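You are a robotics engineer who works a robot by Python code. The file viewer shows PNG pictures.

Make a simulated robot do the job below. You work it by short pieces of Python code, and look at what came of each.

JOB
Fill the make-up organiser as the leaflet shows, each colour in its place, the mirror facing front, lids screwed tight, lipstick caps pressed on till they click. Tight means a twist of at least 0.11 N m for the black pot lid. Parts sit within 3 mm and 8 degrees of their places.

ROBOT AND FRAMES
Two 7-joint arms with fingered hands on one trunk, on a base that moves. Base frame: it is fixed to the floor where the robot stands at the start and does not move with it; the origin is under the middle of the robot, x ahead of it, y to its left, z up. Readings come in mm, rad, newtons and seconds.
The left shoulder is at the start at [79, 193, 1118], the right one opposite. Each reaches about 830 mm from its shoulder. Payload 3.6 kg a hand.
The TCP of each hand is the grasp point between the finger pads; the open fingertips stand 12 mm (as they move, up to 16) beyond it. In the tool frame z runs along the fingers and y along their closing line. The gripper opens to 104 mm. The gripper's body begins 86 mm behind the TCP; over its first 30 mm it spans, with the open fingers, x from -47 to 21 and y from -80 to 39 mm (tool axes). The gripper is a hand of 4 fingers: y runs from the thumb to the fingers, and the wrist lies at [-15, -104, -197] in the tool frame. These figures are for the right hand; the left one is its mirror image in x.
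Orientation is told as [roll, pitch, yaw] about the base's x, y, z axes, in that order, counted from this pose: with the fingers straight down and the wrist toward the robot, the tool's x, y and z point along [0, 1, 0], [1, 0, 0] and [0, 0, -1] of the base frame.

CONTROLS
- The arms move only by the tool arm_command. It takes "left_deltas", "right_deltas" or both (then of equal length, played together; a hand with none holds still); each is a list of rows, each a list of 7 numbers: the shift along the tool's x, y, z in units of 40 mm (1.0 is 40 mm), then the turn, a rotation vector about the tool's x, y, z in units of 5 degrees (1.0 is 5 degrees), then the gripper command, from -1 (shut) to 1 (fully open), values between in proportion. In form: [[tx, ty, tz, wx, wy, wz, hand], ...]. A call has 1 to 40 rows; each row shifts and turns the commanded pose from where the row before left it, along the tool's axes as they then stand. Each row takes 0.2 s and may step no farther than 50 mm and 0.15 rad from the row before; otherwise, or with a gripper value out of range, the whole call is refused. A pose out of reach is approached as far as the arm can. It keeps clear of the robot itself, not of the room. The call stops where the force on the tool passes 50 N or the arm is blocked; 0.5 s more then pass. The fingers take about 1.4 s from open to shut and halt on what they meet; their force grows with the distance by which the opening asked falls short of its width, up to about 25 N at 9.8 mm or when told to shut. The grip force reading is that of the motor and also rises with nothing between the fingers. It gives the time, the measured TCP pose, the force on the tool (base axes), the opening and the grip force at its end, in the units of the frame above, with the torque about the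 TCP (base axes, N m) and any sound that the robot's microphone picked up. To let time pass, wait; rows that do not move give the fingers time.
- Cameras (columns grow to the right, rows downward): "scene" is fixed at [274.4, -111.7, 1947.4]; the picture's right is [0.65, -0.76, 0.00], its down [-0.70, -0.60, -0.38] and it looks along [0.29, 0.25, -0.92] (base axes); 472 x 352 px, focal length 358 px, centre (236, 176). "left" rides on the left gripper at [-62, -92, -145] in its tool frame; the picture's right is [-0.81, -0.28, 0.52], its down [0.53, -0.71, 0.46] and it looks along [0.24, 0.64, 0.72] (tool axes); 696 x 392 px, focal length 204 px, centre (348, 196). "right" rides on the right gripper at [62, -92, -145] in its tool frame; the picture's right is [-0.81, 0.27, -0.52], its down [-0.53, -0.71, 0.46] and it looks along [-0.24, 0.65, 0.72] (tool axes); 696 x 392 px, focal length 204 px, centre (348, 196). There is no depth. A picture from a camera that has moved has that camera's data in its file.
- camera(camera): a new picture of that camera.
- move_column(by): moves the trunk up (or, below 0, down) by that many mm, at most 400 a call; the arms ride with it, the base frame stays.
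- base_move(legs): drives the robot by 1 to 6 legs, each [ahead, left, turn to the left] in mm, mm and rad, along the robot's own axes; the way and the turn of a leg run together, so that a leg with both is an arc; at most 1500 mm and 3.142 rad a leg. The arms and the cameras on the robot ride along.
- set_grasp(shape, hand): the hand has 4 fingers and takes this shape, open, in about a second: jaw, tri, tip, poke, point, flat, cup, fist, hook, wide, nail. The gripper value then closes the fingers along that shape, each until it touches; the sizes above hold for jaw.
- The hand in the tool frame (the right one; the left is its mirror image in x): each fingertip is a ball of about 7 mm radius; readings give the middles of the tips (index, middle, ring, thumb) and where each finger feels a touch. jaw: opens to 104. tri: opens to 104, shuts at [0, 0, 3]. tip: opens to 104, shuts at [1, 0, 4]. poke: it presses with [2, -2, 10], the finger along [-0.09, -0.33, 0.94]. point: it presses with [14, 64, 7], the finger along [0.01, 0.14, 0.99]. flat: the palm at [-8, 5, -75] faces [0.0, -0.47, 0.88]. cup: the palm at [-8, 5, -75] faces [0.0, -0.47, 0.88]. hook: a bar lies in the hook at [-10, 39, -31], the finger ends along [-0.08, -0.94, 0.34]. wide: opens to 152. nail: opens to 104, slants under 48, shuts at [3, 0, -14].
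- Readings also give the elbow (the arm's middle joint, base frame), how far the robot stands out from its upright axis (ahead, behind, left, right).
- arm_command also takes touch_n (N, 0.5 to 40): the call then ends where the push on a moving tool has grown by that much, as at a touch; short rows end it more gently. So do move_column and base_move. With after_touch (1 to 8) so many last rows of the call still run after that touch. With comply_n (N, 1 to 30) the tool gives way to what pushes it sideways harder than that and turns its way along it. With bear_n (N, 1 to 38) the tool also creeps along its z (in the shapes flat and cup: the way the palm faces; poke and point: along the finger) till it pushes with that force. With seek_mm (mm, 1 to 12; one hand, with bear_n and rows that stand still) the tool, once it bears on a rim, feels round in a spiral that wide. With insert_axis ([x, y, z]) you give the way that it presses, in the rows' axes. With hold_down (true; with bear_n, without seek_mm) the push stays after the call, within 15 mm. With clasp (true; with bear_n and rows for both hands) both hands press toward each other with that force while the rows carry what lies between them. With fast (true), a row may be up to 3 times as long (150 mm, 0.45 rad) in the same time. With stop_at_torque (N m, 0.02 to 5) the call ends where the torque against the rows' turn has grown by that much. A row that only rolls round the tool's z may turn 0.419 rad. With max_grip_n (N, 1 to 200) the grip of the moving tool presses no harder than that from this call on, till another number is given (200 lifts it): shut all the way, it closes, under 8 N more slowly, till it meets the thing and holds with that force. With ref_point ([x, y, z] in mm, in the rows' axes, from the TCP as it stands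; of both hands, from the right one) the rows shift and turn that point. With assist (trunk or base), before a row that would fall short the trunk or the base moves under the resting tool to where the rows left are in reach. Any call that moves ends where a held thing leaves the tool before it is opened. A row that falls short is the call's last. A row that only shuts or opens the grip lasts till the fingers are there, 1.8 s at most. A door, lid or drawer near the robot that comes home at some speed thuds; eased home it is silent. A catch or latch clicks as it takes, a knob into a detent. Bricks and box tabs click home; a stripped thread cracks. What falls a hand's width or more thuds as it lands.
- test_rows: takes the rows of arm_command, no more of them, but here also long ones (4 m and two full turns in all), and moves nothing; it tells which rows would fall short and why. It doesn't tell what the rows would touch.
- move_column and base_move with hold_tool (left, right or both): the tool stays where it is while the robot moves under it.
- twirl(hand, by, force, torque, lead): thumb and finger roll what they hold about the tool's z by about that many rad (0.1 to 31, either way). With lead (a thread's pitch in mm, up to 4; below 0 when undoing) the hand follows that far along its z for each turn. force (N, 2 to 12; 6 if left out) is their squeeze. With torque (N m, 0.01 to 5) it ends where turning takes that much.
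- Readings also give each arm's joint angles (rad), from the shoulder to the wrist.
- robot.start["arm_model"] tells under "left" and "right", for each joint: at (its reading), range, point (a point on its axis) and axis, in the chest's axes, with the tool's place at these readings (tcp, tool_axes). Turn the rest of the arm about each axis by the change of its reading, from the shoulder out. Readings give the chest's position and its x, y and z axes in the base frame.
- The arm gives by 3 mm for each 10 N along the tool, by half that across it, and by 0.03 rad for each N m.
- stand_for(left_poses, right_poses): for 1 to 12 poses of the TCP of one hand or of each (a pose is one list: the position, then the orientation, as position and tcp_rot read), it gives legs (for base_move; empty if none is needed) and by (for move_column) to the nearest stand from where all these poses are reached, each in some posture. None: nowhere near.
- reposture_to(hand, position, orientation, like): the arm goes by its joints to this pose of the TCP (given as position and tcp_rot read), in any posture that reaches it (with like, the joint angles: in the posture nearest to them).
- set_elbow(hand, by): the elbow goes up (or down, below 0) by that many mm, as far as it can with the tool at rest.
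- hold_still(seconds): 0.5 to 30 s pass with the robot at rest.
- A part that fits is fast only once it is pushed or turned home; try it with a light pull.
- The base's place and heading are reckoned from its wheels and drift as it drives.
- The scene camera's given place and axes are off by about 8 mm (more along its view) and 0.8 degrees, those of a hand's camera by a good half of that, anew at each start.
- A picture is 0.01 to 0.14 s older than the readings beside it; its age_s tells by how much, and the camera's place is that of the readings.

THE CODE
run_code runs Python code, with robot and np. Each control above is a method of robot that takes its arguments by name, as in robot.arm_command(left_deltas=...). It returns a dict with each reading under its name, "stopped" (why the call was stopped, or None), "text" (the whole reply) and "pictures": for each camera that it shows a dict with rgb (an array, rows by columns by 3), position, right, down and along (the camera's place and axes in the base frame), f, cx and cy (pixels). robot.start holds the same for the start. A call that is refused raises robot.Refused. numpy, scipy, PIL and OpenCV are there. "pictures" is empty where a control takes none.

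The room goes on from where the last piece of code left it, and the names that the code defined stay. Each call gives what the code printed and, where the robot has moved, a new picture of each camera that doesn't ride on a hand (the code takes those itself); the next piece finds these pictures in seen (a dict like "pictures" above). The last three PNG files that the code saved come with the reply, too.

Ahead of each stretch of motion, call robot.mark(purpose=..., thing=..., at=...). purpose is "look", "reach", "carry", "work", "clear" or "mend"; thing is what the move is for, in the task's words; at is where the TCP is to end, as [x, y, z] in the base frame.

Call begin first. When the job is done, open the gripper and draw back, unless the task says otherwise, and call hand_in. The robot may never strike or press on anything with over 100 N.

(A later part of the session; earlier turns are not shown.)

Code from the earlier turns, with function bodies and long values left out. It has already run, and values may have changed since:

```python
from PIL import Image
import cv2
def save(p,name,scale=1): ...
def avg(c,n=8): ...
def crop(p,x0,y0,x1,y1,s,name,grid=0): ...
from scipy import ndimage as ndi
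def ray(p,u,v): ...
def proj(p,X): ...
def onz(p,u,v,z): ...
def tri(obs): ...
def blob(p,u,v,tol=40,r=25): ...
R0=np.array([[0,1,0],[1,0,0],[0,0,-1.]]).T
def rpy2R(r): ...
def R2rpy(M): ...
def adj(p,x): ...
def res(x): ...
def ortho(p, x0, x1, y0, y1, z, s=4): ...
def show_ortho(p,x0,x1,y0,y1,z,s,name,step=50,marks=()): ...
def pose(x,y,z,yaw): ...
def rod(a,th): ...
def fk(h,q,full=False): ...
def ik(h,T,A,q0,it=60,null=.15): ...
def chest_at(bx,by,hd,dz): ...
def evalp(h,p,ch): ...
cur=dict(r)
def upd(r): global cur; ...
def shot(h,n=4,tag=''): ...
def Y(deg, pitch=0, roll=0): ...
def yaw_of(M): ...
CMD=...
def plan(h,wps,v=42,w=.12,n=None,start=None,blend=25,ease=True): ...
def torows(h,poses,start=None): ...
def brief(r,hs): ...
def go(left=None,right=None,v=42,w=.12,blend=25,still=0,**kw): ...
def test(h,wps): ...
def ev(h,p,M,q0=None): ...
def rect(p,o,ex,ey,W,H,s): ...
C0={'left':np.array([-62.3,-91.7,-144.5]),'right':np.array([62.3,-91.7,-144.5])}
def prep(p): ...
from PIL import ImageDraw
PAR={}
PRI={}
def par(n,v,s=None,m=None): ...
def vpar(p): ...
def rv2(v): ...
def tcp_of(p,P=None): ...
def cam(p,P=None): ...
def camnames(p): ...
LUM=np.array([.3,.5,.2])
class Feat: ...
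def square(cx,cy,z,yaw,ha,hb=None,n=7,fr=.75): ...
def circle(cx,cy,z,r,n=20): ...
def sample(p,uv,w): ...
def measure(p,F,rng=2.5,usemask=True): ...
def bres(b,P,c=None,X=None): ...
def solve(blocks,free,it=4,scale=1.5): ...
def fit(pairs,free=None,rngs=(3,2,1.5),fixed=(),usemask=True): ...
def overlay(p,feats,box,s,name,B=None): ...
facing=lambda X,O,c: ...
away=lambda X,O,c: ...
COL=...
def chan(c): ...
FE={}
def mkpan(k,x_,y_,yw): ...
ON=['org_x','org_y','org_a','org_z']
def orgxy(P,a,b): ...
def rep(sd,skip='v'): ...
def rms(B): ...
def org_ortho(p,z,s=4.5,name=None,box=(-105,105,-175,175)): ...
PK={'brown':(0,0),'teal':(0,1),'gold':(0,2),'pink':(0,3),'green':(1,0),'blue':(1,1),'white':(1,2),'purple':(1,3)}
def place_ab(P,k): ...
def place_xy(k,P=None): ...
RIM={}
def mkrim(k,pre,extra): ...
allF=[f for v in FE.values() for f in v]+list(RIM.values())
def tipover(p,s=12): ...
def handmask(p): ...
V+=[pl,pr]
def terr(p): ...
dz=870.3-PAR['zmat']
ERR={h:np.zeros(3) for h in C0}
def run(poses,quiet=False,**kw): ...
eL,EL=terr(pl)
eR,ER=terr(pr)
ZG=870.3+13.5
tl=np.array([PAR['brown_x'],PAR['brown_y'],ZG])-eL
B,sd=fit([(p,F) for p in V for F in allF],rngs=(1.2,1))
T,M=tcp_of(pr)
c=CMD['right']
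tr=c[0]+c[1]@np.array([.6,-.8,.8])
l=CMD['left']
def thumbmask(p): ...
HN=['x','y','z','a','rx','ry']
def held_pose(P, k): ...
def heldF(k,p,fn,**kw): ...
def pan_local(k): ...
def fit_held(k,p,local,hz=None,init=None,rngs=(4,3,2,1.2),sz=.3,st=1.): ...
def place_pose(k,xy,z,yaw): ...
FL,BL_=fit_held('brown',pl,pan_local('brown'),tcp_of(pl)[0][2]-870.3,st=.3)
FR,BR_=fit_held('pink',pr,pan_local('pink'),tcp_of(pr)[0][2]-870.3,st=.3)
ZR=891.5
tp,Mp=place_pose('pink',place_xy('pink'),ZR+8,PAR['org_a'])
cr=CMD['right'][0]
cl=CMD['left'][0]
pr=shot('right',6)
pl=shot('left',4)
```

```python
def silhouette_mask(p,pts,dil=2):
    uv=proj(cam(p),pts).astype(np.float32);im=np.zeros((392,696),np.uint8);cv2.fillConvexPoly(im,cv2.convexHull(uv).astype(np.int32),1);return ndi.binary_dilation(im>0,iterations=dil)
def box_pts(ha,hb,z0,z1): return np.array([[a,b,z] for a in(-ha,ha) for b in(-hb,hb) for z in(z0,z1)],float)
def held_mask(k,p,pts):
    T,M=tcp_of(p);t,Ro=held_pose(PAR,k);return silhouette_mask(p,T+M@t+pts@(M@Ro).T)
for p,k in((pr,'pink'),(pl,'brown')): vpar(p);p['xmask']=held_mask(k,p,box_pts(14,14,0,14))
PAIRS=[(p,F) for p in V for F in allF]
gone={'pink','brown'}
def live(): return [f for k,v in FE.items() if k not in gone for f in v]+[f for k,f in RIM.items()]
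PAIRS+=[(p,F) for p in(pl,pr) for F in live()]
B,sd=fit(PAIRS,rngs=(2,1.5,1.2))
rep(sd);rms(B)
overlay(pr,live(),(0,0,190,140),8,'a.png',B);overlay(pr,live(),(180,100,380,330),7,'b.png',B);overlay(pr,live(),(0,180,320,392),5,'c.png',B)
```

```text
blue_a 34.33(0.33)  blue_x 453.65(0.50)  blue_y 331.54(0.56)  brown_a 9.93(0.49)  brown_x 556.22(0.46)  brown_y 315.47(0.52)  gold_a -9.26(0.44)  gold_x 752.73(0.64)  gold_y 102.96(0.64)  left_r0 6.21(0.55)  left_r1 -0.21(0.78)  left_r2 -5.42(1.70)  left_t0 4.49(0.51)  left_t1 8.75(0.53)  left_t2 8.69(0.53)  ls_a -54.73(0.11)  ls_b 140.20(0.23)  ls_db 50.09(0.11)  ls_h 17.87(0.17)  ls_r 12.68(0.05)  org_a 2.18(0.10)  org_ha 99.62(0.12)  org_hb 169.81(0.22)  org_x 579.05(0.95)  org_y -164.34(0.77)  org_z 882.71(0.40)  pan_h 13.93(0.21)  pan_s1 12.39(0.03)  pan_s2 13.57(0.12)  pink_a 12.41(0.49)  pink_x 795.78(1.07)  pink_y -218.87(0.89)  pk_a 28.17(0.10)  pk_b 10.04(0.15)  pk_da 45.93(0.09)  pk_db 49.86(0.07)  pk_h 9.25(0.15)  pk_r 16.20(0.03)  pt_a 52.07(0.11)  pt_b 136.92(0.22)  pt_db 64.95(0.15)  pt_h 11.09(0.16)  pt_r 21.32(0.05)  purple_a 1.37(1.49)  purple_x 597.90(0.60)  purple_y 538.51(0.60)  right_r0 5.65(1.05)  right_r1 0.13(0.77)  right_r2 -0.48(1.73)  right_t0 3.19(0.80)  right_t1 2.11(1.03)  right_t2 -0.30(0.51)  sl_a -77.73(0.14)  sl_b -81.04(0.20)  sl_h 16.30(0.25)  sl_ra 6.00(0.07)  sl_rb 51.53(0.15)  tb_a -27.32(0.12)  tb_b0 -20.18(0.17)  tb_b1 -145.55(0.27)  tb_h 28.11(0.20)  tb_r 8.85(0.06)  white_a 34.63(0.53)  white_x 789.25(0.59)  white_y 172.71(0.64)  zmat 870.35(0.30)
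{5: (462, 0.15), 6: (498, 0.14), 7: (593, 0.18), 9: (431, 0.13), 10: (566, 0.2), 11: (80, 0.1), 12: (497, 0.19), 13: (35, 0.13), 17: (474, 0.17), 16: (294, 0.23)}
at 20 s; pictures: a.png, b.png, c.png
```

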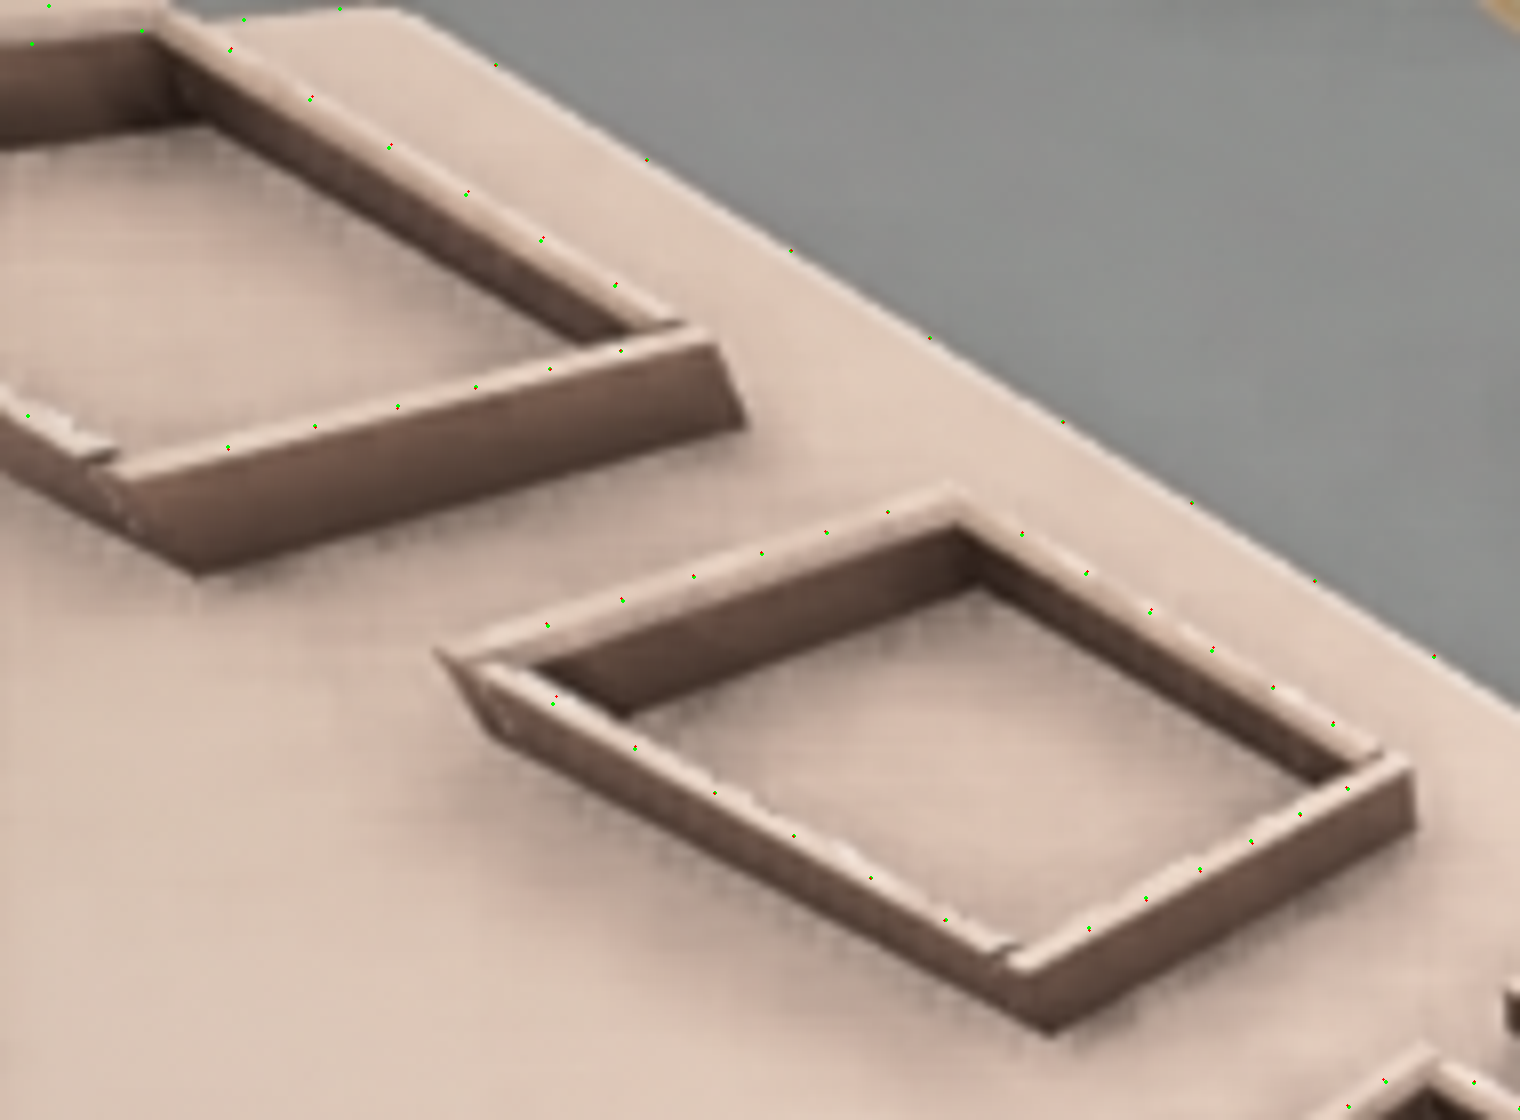

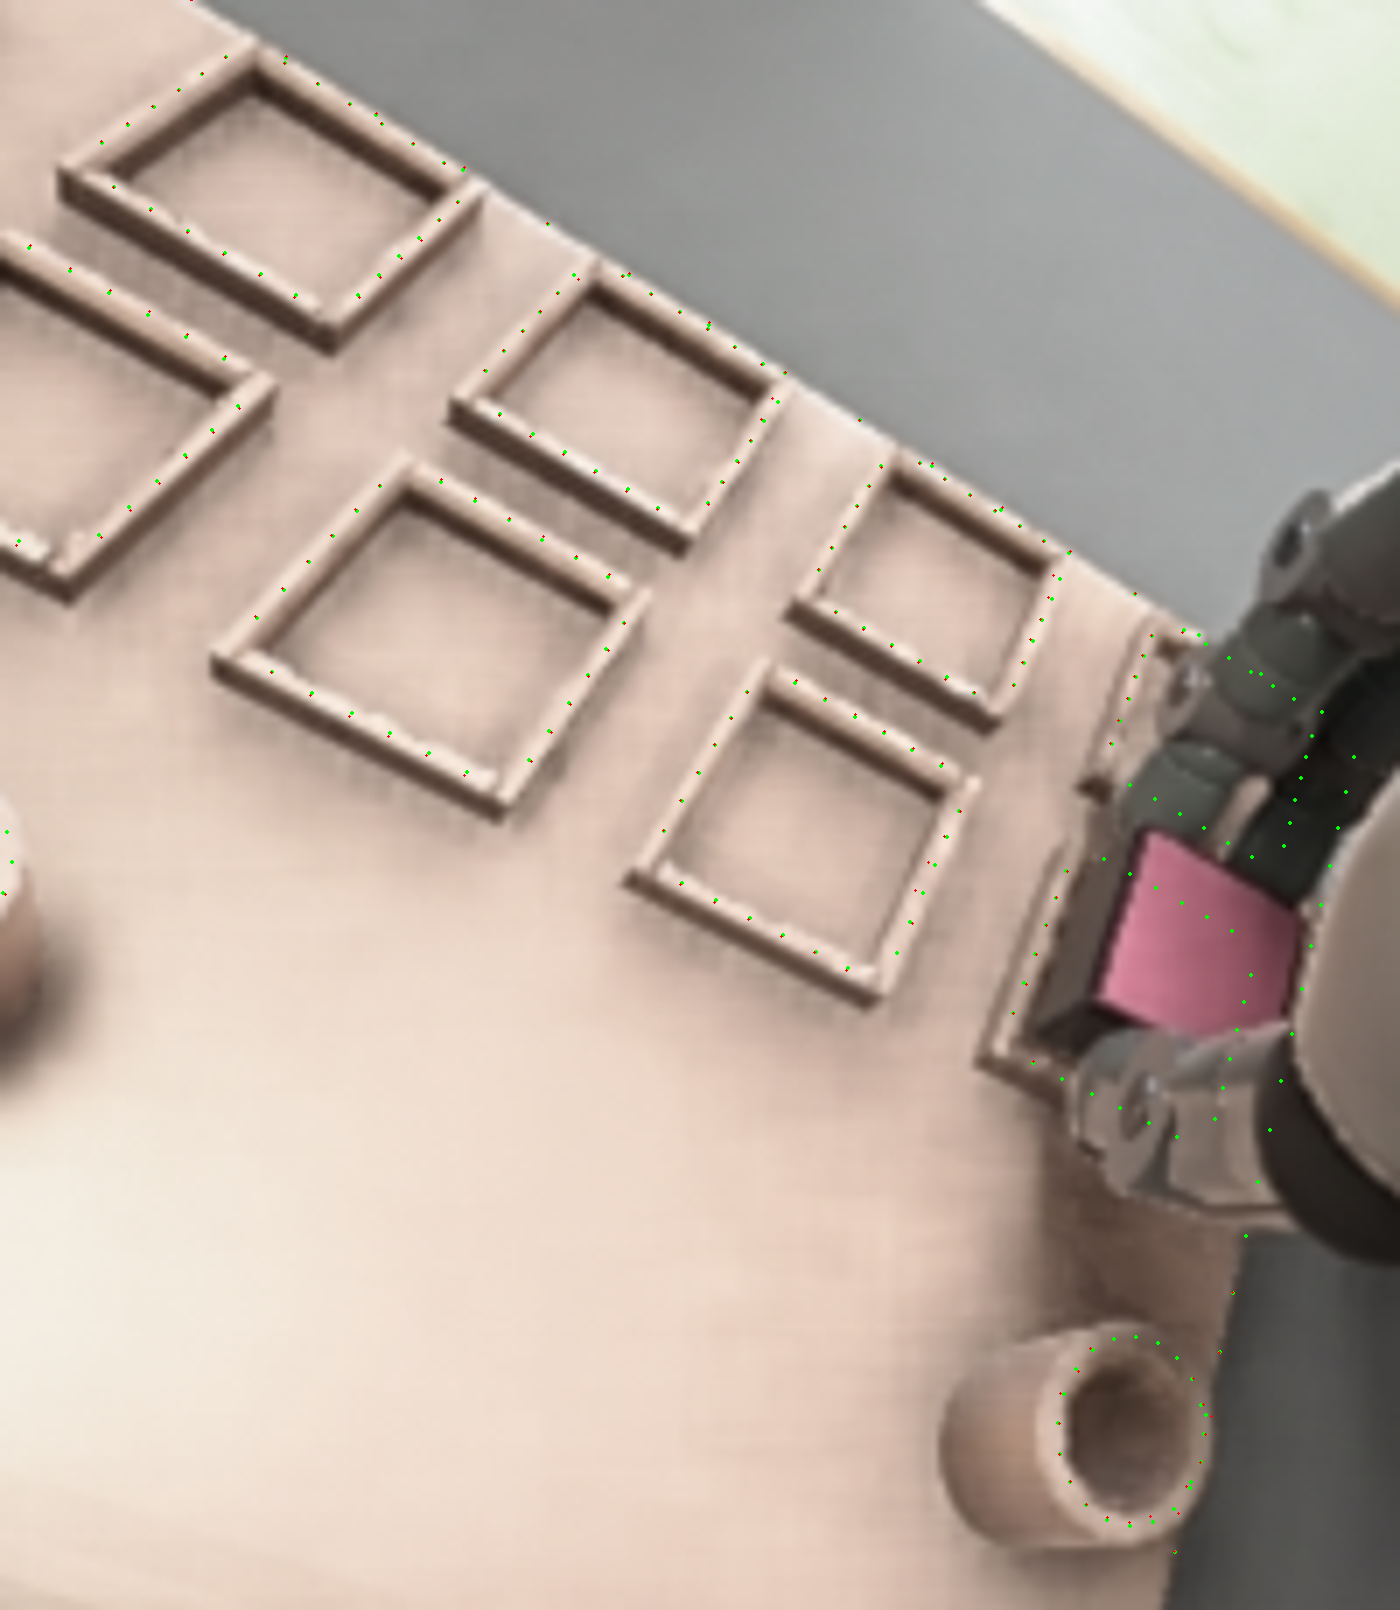

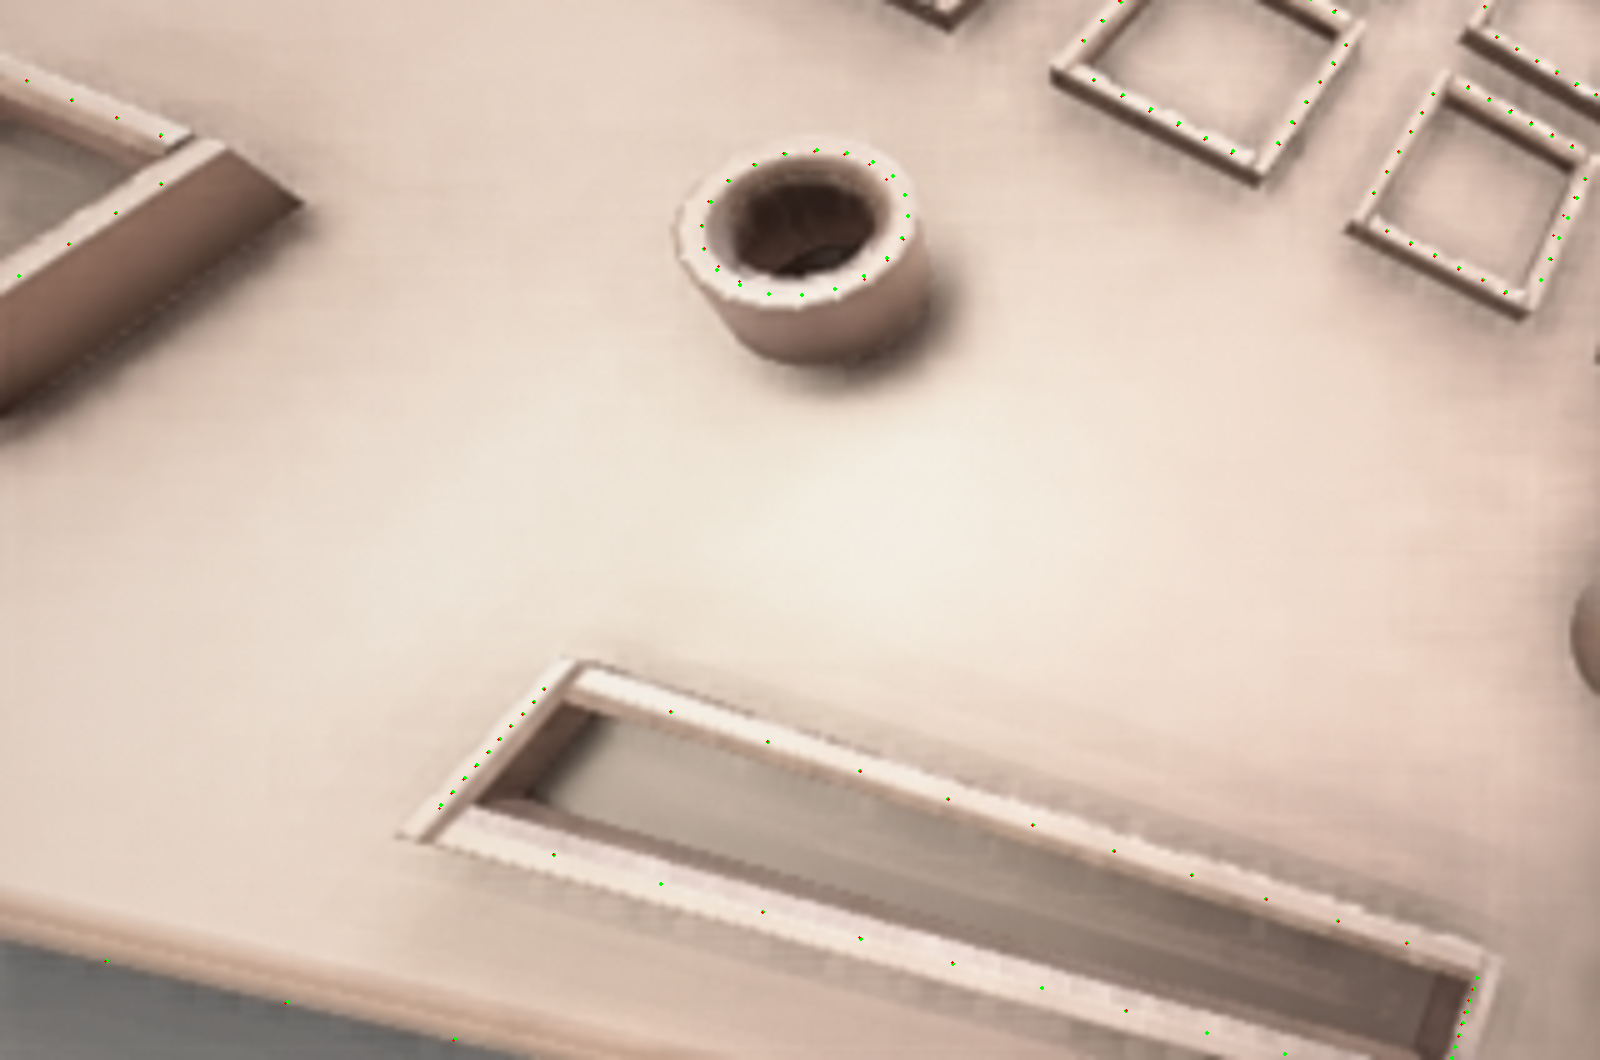

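```python
par('fl',2,3)
for pre,ro,ri,ht in(('pk_',17.5,14.6,7),('pt_',22.5,19.6,9),('ls_',14,11,16)):
    par(pre+'ro',ro,2);par(pre+'ri',ri,2);par(pre+'ht',ht+2,3)
def vis_rng(lo,hi):
    def v(X,O,c):
        q=np.sum((c-X)*O,1)/np.abs(c[2]-X[:,2]);return (q>lo)&(q<hi)&(np.linalg.norm(c-X,axis=1)<420)
    return v
WALL={}
def mkwall(k,pre,extra):
    nm=ON+[pre+e for e in extra]
    def inner(P):
        X,Tn,O=square(*place_xy(k,P),P['org_z']+P['fl'],P['org_a'],P[pre+'ri'],None,5,.45);return X,Tn,-O
    WALL[k]=[Feat('ob_'+k,nm+['fl',pre+'ro'],lambda P:square(*place_xy(k,P),P['org_z']+P['fl'],P['org_a'],P[pre+'ro'],None,6,.75),-LUM,vis=vis_rng(.35,1.3),minc=10,sig=.3),
             Feat('ot_'+k,nm+[pre+'ht',pre+'ro'],lambda P:square(*place_xy(k,P),P['org_z']+P[pre+'ht'],P['org_a'],P[pre+'ro'],None,6,.75),LUM,vis=vis_rng(.35,2),minc=10,sig=.3),
             Feat('ib_'+k,nm+['fl',pre+'ri'],inner,-LUM,vis=vis_rng(.4,1.2 if pre!='ls_' else .7),minc=10,sig=.3)]
for k in PK: mkwall(k,'pk_',['a','da','b','db'])
for k in('ppot','opot'): mkwall(k,'pt_',['a','b','db'])
for k in('lbrown','lpink','lred'): mkwall(k,'ls_',['a','b','db'])
walls=[f for v in WALL.values() for f in v]
PAIRS+=[(p,F) for p in V+[pl,pr] for F in walls];V+=[pl,pr]
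B,sd=fit(PAIRS,rngs=(2,1.5,1.2))
rep(sd);rms(B)
FR,BR_=fit_held('pink',pr,pan_local('pink'),rngs=(2,1.2))
def held_world(k,p):
    T,M=tcp_of(p);t,Ro=held_pose(PAR,k);W=M@Ro
    return T+M@t,W
def held_off(k,p,key=None):
    X,W=held_world(k,p);a=np.degrees(np.arctan2(W[1,0],W[0,0]));d=(a-PAR['org_a']+45)%90-45
    print('off from place %s  z %.1f  yaw off %.2f tilt %s'%(X[:2]-place_xy(key or k),X[2],d,np.degrees(W[:2,2])));return a-d
held_off('pink',pr)
overlay(pr,walls+FR,(180,100,380,290),8,'b.png',B+BR_)
```

```text
blue_a 34.30(0.33)  blue_x 453.65(0.50)  blue_y 331.55(0.56)  brown_a 9.89(0.48)  brown_x 556.21(0.46)  brown_y 315.40(0.52)  fl 2.28(0.20)  gold_a -9.29(0.44)  gold_x 752.65(0.64)  gold_y 102.74(0.63)  left_r0 6.22(0.54)  left_r1 -0.08(0.76)  left_r2 -4.75(1.68)  left_t0 4.46(0.50)  left_t1 8.78(0.53)  left_t2 8.66(0.53)  ls_a -54.77(0.11)  ls_b 140.06(0.22)  ls_db 50.05(0.10)  ls_h 17.75(0.17)  ls_ht 17.59(0.24)  ls_r 12.69(0.05)  ls_ro 14.24(0.19)  org_a 2.15(0.10)  org_ha 99.62(0.12)  org_hb 169.78(0.21)  org_x 578.77(0.95)  org_y -164.55(0.77)  org_z 882.69(0.40)  pan_h 13.93(0.21)  pan_s1 12.40(0.03)  pan_s2 13.57(0.12)  pink_a 12.35(0.49)  pink_x 795.45(1.06)  pink_y -219.21(0.88)  pk_a 28.15(0.09)  pk_b 10.06(0.14)  pk_da 45.93(0.07)  pk_db 49.95(0.06)  pk_h 9.18(0.15)  pk_ht 8.71(0.20)  pk_r 16.21(0.03)  pk_ri 14.56(0.11)  pk_ro 17.24(0.09)  pt_a 52.08(0.10)  pt_b 136.93(0.21)  pt_db 64.94(0.12)  pt_h 11.07(0.15)  pt_ht 11.03(0.21)  pt_r 21.32(0.05)  pt_ri 19.52(0.17)  pt_ro 22.23(0.13)  purple_a 1.33(1.49)  purple_x 598.06(0.60)  purple_y 538.46(0.60)  right_r0 4.44(0.96)  right_r1 0.54(0.70)  right_r2 0.05(1.72)  right_t0 2.85(0.79)  right_t1 1.52(1.02)  right_t2 -0.15(0.51)  sl_a -77.78(0.13)  sl_b -81.11(0.20)  sl_h 16.21(0.25)  sl_ra 6.00(0.07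)  sl_rb 51.52(0.15)  tb_a -27.36(0.12)  tb_b0 -20.26(0.17)  tb_b1 -145.67(0.27)  tb_h 28.00(0.20)  tb_r 8.89(0.06)  white_a 34.62(0.54)  white_x 789.24(0.59)  white_y 172.52(0.63)  zmat 870.35(0.30)
{5: (462, 0.15), 6: (496, 0.14), 7: (592, 0.18), 9: (495, 0.12), 10: (566, 0.21), 11: (81, 0.11), 12: (497, 0.19), 13: (35, 0.13), 17: (528, 0.16), 16: (491, 0.1)}
pink in hand: x -0.39(0.28) y 1.07(0.26) z 14.31(0.29) a 3.01(0.74) rx 0.28(0.69) ry 1.31(0.76) n 25 res 0.09
off from place [-2.62  2.22]  z 899.5  yaw off 1.03 tilt [ 0.59 -1.37]
at 20 s; pictures: b.png
```

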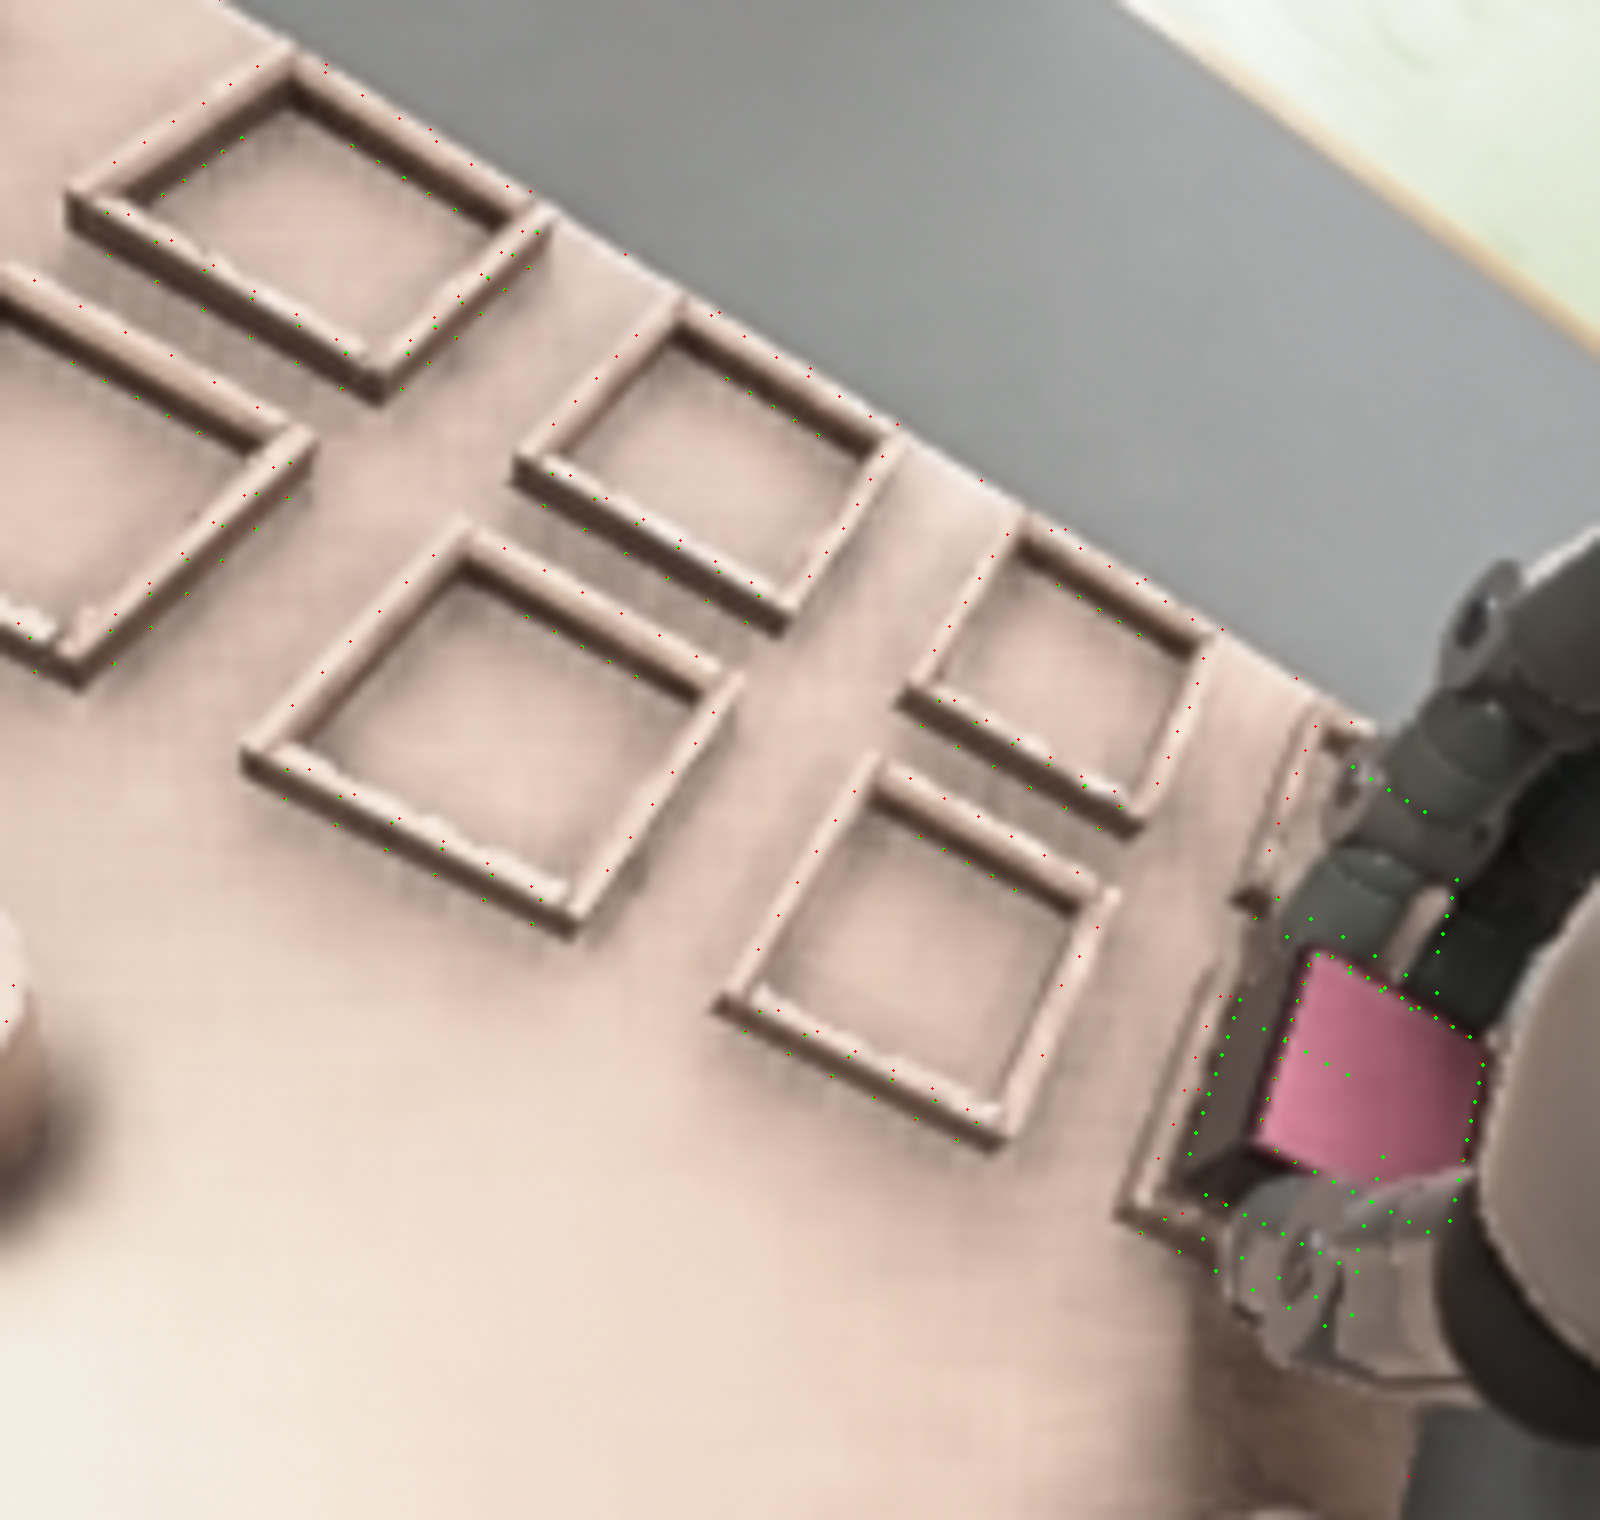

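```python
ZF=PAR['org_z']+PAR['fl']
def level_hold(k,s=.4):
    for n in('rx','ry'): PRI[k+'_h'+n]=(0,s)
level_hold('pink');FR,BR_=fit_held('pink',pr,pan_local('pink'),rngs=(2,1.2))
def corrected(k,p,z,key=None,xy=None,yaw=None):
    h=p['h'];yw=held_off(k,p,key) if yaw is None else yaw;T,M=tcp_of(p);tp,Mp=place_pose(k,place_xy(key or k) if xy is None else xy,z,yw)
    ERR[h]=T-CMD[h][0]
    return tp-ERR[h],Mp@M.T@CMD[h][1]
def lower(h,tp,Mp,dz_fast,g=0,step=1.2,**kw):
    # tp: final commanded position; the lateral correction is done dz_fast above it
    top=tp+[0,0,dz_fast];c=CMD[h]
    mid=np.array([top[0],top[1],(c[0][2]+top[2])/2])
    ps_=[(mid,Mp,g),(top,Mp,g)] if np.linalg.norm(c[0]-top)<14 else plan(h,[(mid,Mp,g),(top,Mp,g)],v=8,blend=0,ease=False)
    n=int(np.ceil(dz_fast/step));ps_+=[(top-[0,0,dz_fast*(i+1)/n],Mp,g) for i in range(n)]
    return run({h:ps_},**kw)
tp,Mp=corrected('pink',pr,ZF+2.8)
r=lower('right',tp,Mp,5,touch_n=3)
p=shot('right',4);vpar(p);p['xmask']=held_mask('pink',p,box_pts(14,14,0,14))
def localize(p,feats=None,rngs=(2,1.2)):
    vpar(p);B,sd=fit([(p,F) for F in(feats or orgfeats())],free=[n for n in camnames(p) if n[0]=='v'],rngs=rngs);return B
placed=set()
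def orgfeats(): return FE['org']+[f for k,f in RIM.items() if k not in placed]+[f for k,v in WALL.items() for f in(v[:2] if k in placed else v)]
B=localize(p);rms(B);FR,BR_=fit_held('pink',p,pan_local('pink'),rngs=(2,1.2));held_off('pink',p)
overlay(p,FR,(290,190,390,290),10,'b.png')
```

```text
pink in hand: x -0.85(0.20) y 1.11(0.24) z 14.31(0.29) a 2.24(0.75) rx 0.05(0.37) ry 0.10(0.39) n 22 res 0.08
off from place [-2.58  1.76]  z 899.5  yaw off 0.25 tilt [ 0.36 -0.16]
t 21.2 stopped None
 right pos [ 610.7 -303.2  902.9] err [-2.09  0.29  0.93] rot_err [-0.08  0.23  0.43] yaw 0.2 F [0.0, 0.4, 2.2] Tq [-0.04, 0.0, -0.01] w 25.1 gf 7.9 q [ 1.71  1.05 -1.68  2.1  -2.44  0.96 -2.08] elbow [ 295. -504. 1172.]
  | left_touch: [[-7.6, 10.8, 4.1], [8.7, 13.3, 4.3], -, [0.1, -16.2, 3.4]]
  | right_touch: [[9.4, 12.7, 4.2], [-10.3, 14.4, 5.1], -, [0.4, -15.1, 3.0]]
  | right joints allow a turn about the tool's z of: [5.585, -0.524]
{18: (457, 0.13)}
pink in hand: x -0.28(0.17) y 0.74(0.24) z 14.18(0.29) a 1.42(0.68) rx 0.06(0.37) ry 0.45(0.36) n 32 res 0.18
off from place [0.6  0.12]  z 889.2  yaw off -0.56 tilt [-0.05 -0.08]
at 21 s; pictures: scene, b.png
```

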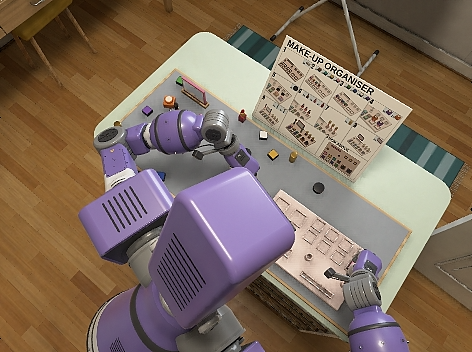

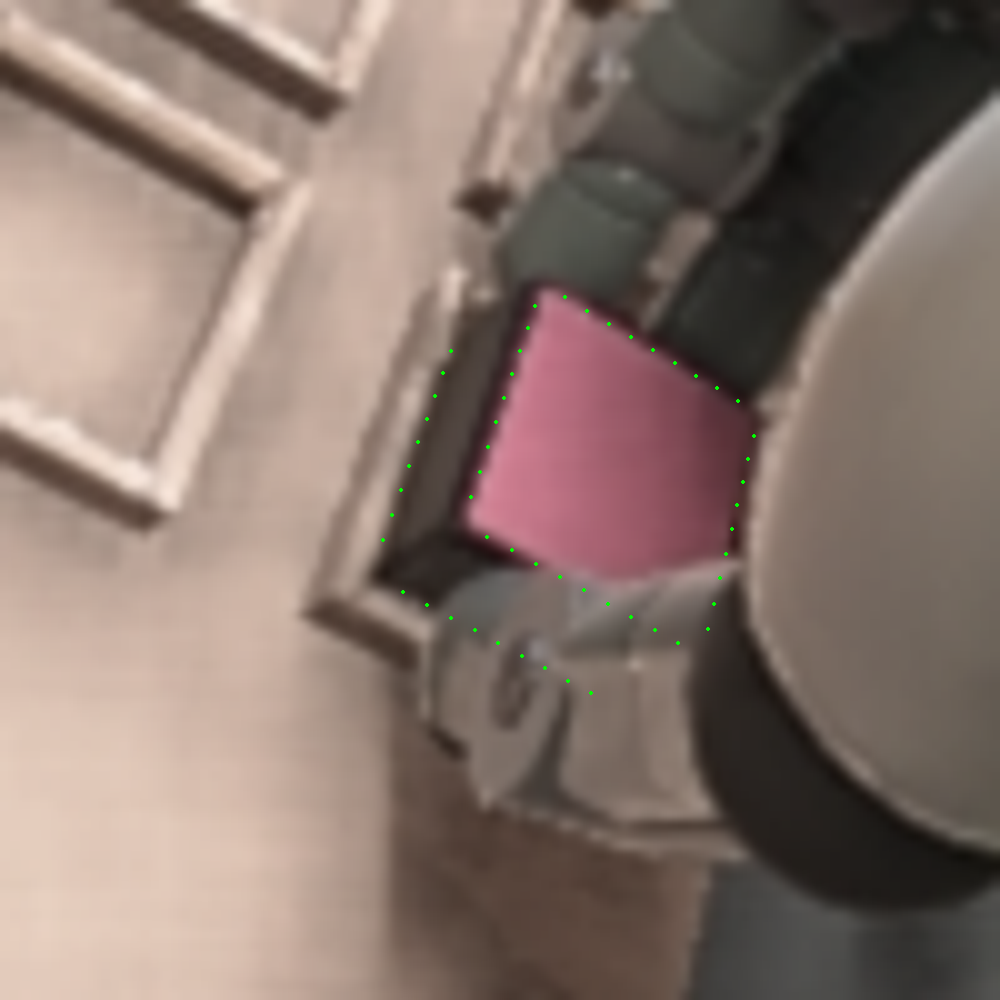

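```python
robot.mark(purpose='clear',thing='pink pan',at=[560,-480,1010])
c=CMD['right'];q=c[0]+[-.5,0,-.6]
r=run({'right':[(q,c[1],0),(q,c[1],36)]})
p=shot('right',4);vpar(p);p['xmask']=held_mask('pink',p,box_pts(14,14,0,18));placed.add('pink');localize(p)
def check_pan(k,p,name=None,z0=None):
    vpar(p);xy=place_xy(k);par(k+'_px',xy[0],3);par(k+'_py',xy[1],3);par(k+'_pa',PAR['org_a'],5);par(k+'_pz',ZF,3);par(k+'_prx',0,4);par(k+'_pry',0,4)
    def f(P):
        X,Tn,O=square(0,0,P['pan_h'],P[k+'_pa'],P['pan_s1'],n=9,fr=.8);W=rv2(np.radians([P[k+'_prx'],P[k+'_pry'],0]))
        return np.array([P[k+'_px'],P[k+'_py'],P[k+'_pz']])+X@W.T,Tn@W.T,O@W.T
    F=Feat(k,[k+'_p'+n for n in HN],f,chan(COL[k]),minc=3);ps_=p if isinstance(p,list) else [p]
    return F
F=check_pan('pink',p)
overlay(p,[F],(290,190,390,290),10,'a.png')
```

```text
t 22.7 stopped None
 right pos [ 612.2 -302.5  902.8] err [-0.09  0.99  1.43] rot_err [0.03 0.35 0.37] yaw 0.2 F [0.2, -0.1, 0.9] Tq [0.0, -0.01, -0.01] w 35.4 gf 0.1 q [ 1.7   1.05 -1.68  2.1  -2.44  0.96 -2.08] elbow [ 296. -503. 1171.]
  | left_touch: [[-8.2, 11.0, 4.1], [8.6, 13.1, 4.1], -, [0.4, -16.2, 3.0]]
  | right joints allow a turn about the tool's z of: [5.585, -0.524]
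at 23 s; pictures: scene, a.png
```

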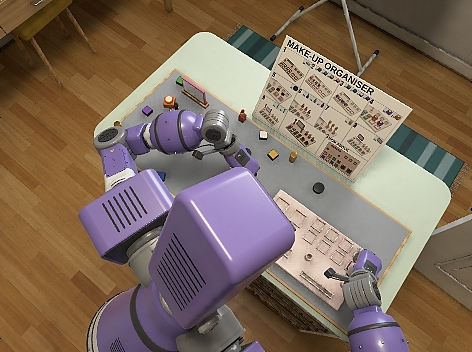

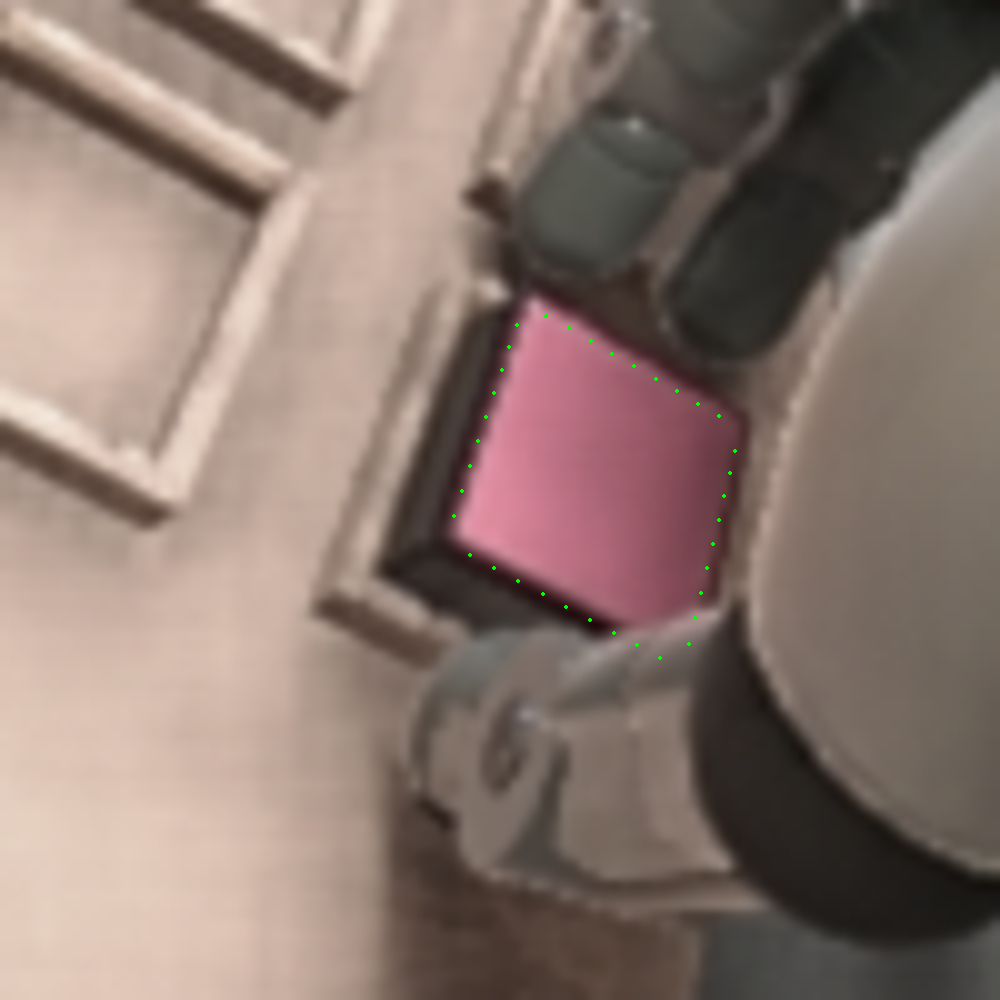

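```python
PARK=(np.array([560,-480,1010.]),Y(0),50)
level_hold('brown');FL,BL_=fit_held('brown',pl,pan_local('brown'),rngs=(2,1.2))
tp,Mp=place_pose('brown',place_xy('brown'),ZR+8,PAR['org_a']-90);print(tp,yaw_of(Mp))
robot.mark(purpose='carry',thing='brown pan',at=list(tp-[0,0,11]))
cr=CMD['right'][0]
r=go(right=[(cr+[0,0,75],None,42),PARK],left=[(tp+[0,8,26],Mp,0),(tp,Mp,0)],blend=18)
pl=shot('left',6);pr=shot('right',4);save(pl,'l.png',2);save(pr,'r.png',2)
vpar(pl);pl['xmask']=held_mask('brown',pl,box_pts(14,14,0,14))
B=localize(pl,rngs=(3,2,1.2));rms(B);FL,BL_=fit_held('brown',pl,pan_local('brown'),rngs=(2,1.2));held_off('brown',pl)
overlay(pl,orgfeats()+FL+[F],(290,110,490,300),7,'a.png',B)
```

```text
brown in hand: x 1.18(0.16) y -1.62(0.23) z 13.26(0.29) a -3.96(0.64) rx 0.18(0.38) ry -0.37(0.35) n 30 res 0.25
[ 605.43 -155.15  912.76] -83.89909349287775
t 25.0 stopped None
 left pos [ 606.4 -154.3  912.7] err [ 0.97  0.85 -0.06] rot_err [ 0.06  0.09 -0.15] yaw -84.1 F [-0.3, 0.1, -0.4] Tq [-0.01, 0.0, 0.01] w 23.8 gf 8.3 q [ 1.03  0.34 -0.77  1.92  0.89 -1.43 -0.2 ] elbow [506. 194. 992.]
 right pos [ 558.6 -478.9 1010.6] err [-1.4  1.1  0.6] rot_err [0.11 0.06 0.17] yaw 0.2 F [-0.3, 0.3, 0.0] Tq [0.03, 0.01, 0.0] w 49.1 gf 0.1 q [ 1.86  1.5  -1.5   1.96 -1.74  0.9  -2.89] elbow [ 166. -524. 1218.]
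  | left_touch: [[-7.6, 10.9, 4.5], [9.1, 12.8, 3.4], -, [0.0, -16.1, 2.4]]
  | left joints allow a turn about the tool's z of: [3.142, -1.92]
  | right joints allow a turn about the tool's z of: [5.934, 0.0]
{20: (231, 0.24)}
brown in hand: x 1.58(0.19) y -1.85(0.24) z 13.33(0.29) a -3.66(0.73) rx 0.15(0.38) ry 0.03(0.39) n 20 res 0.13
off from place [1.35 1.27]  z 899.9  yaw off 0.04 tilt [-0.38 -0.02]
at 25 s; pictures: scene, l.png, r.png, a.png
```

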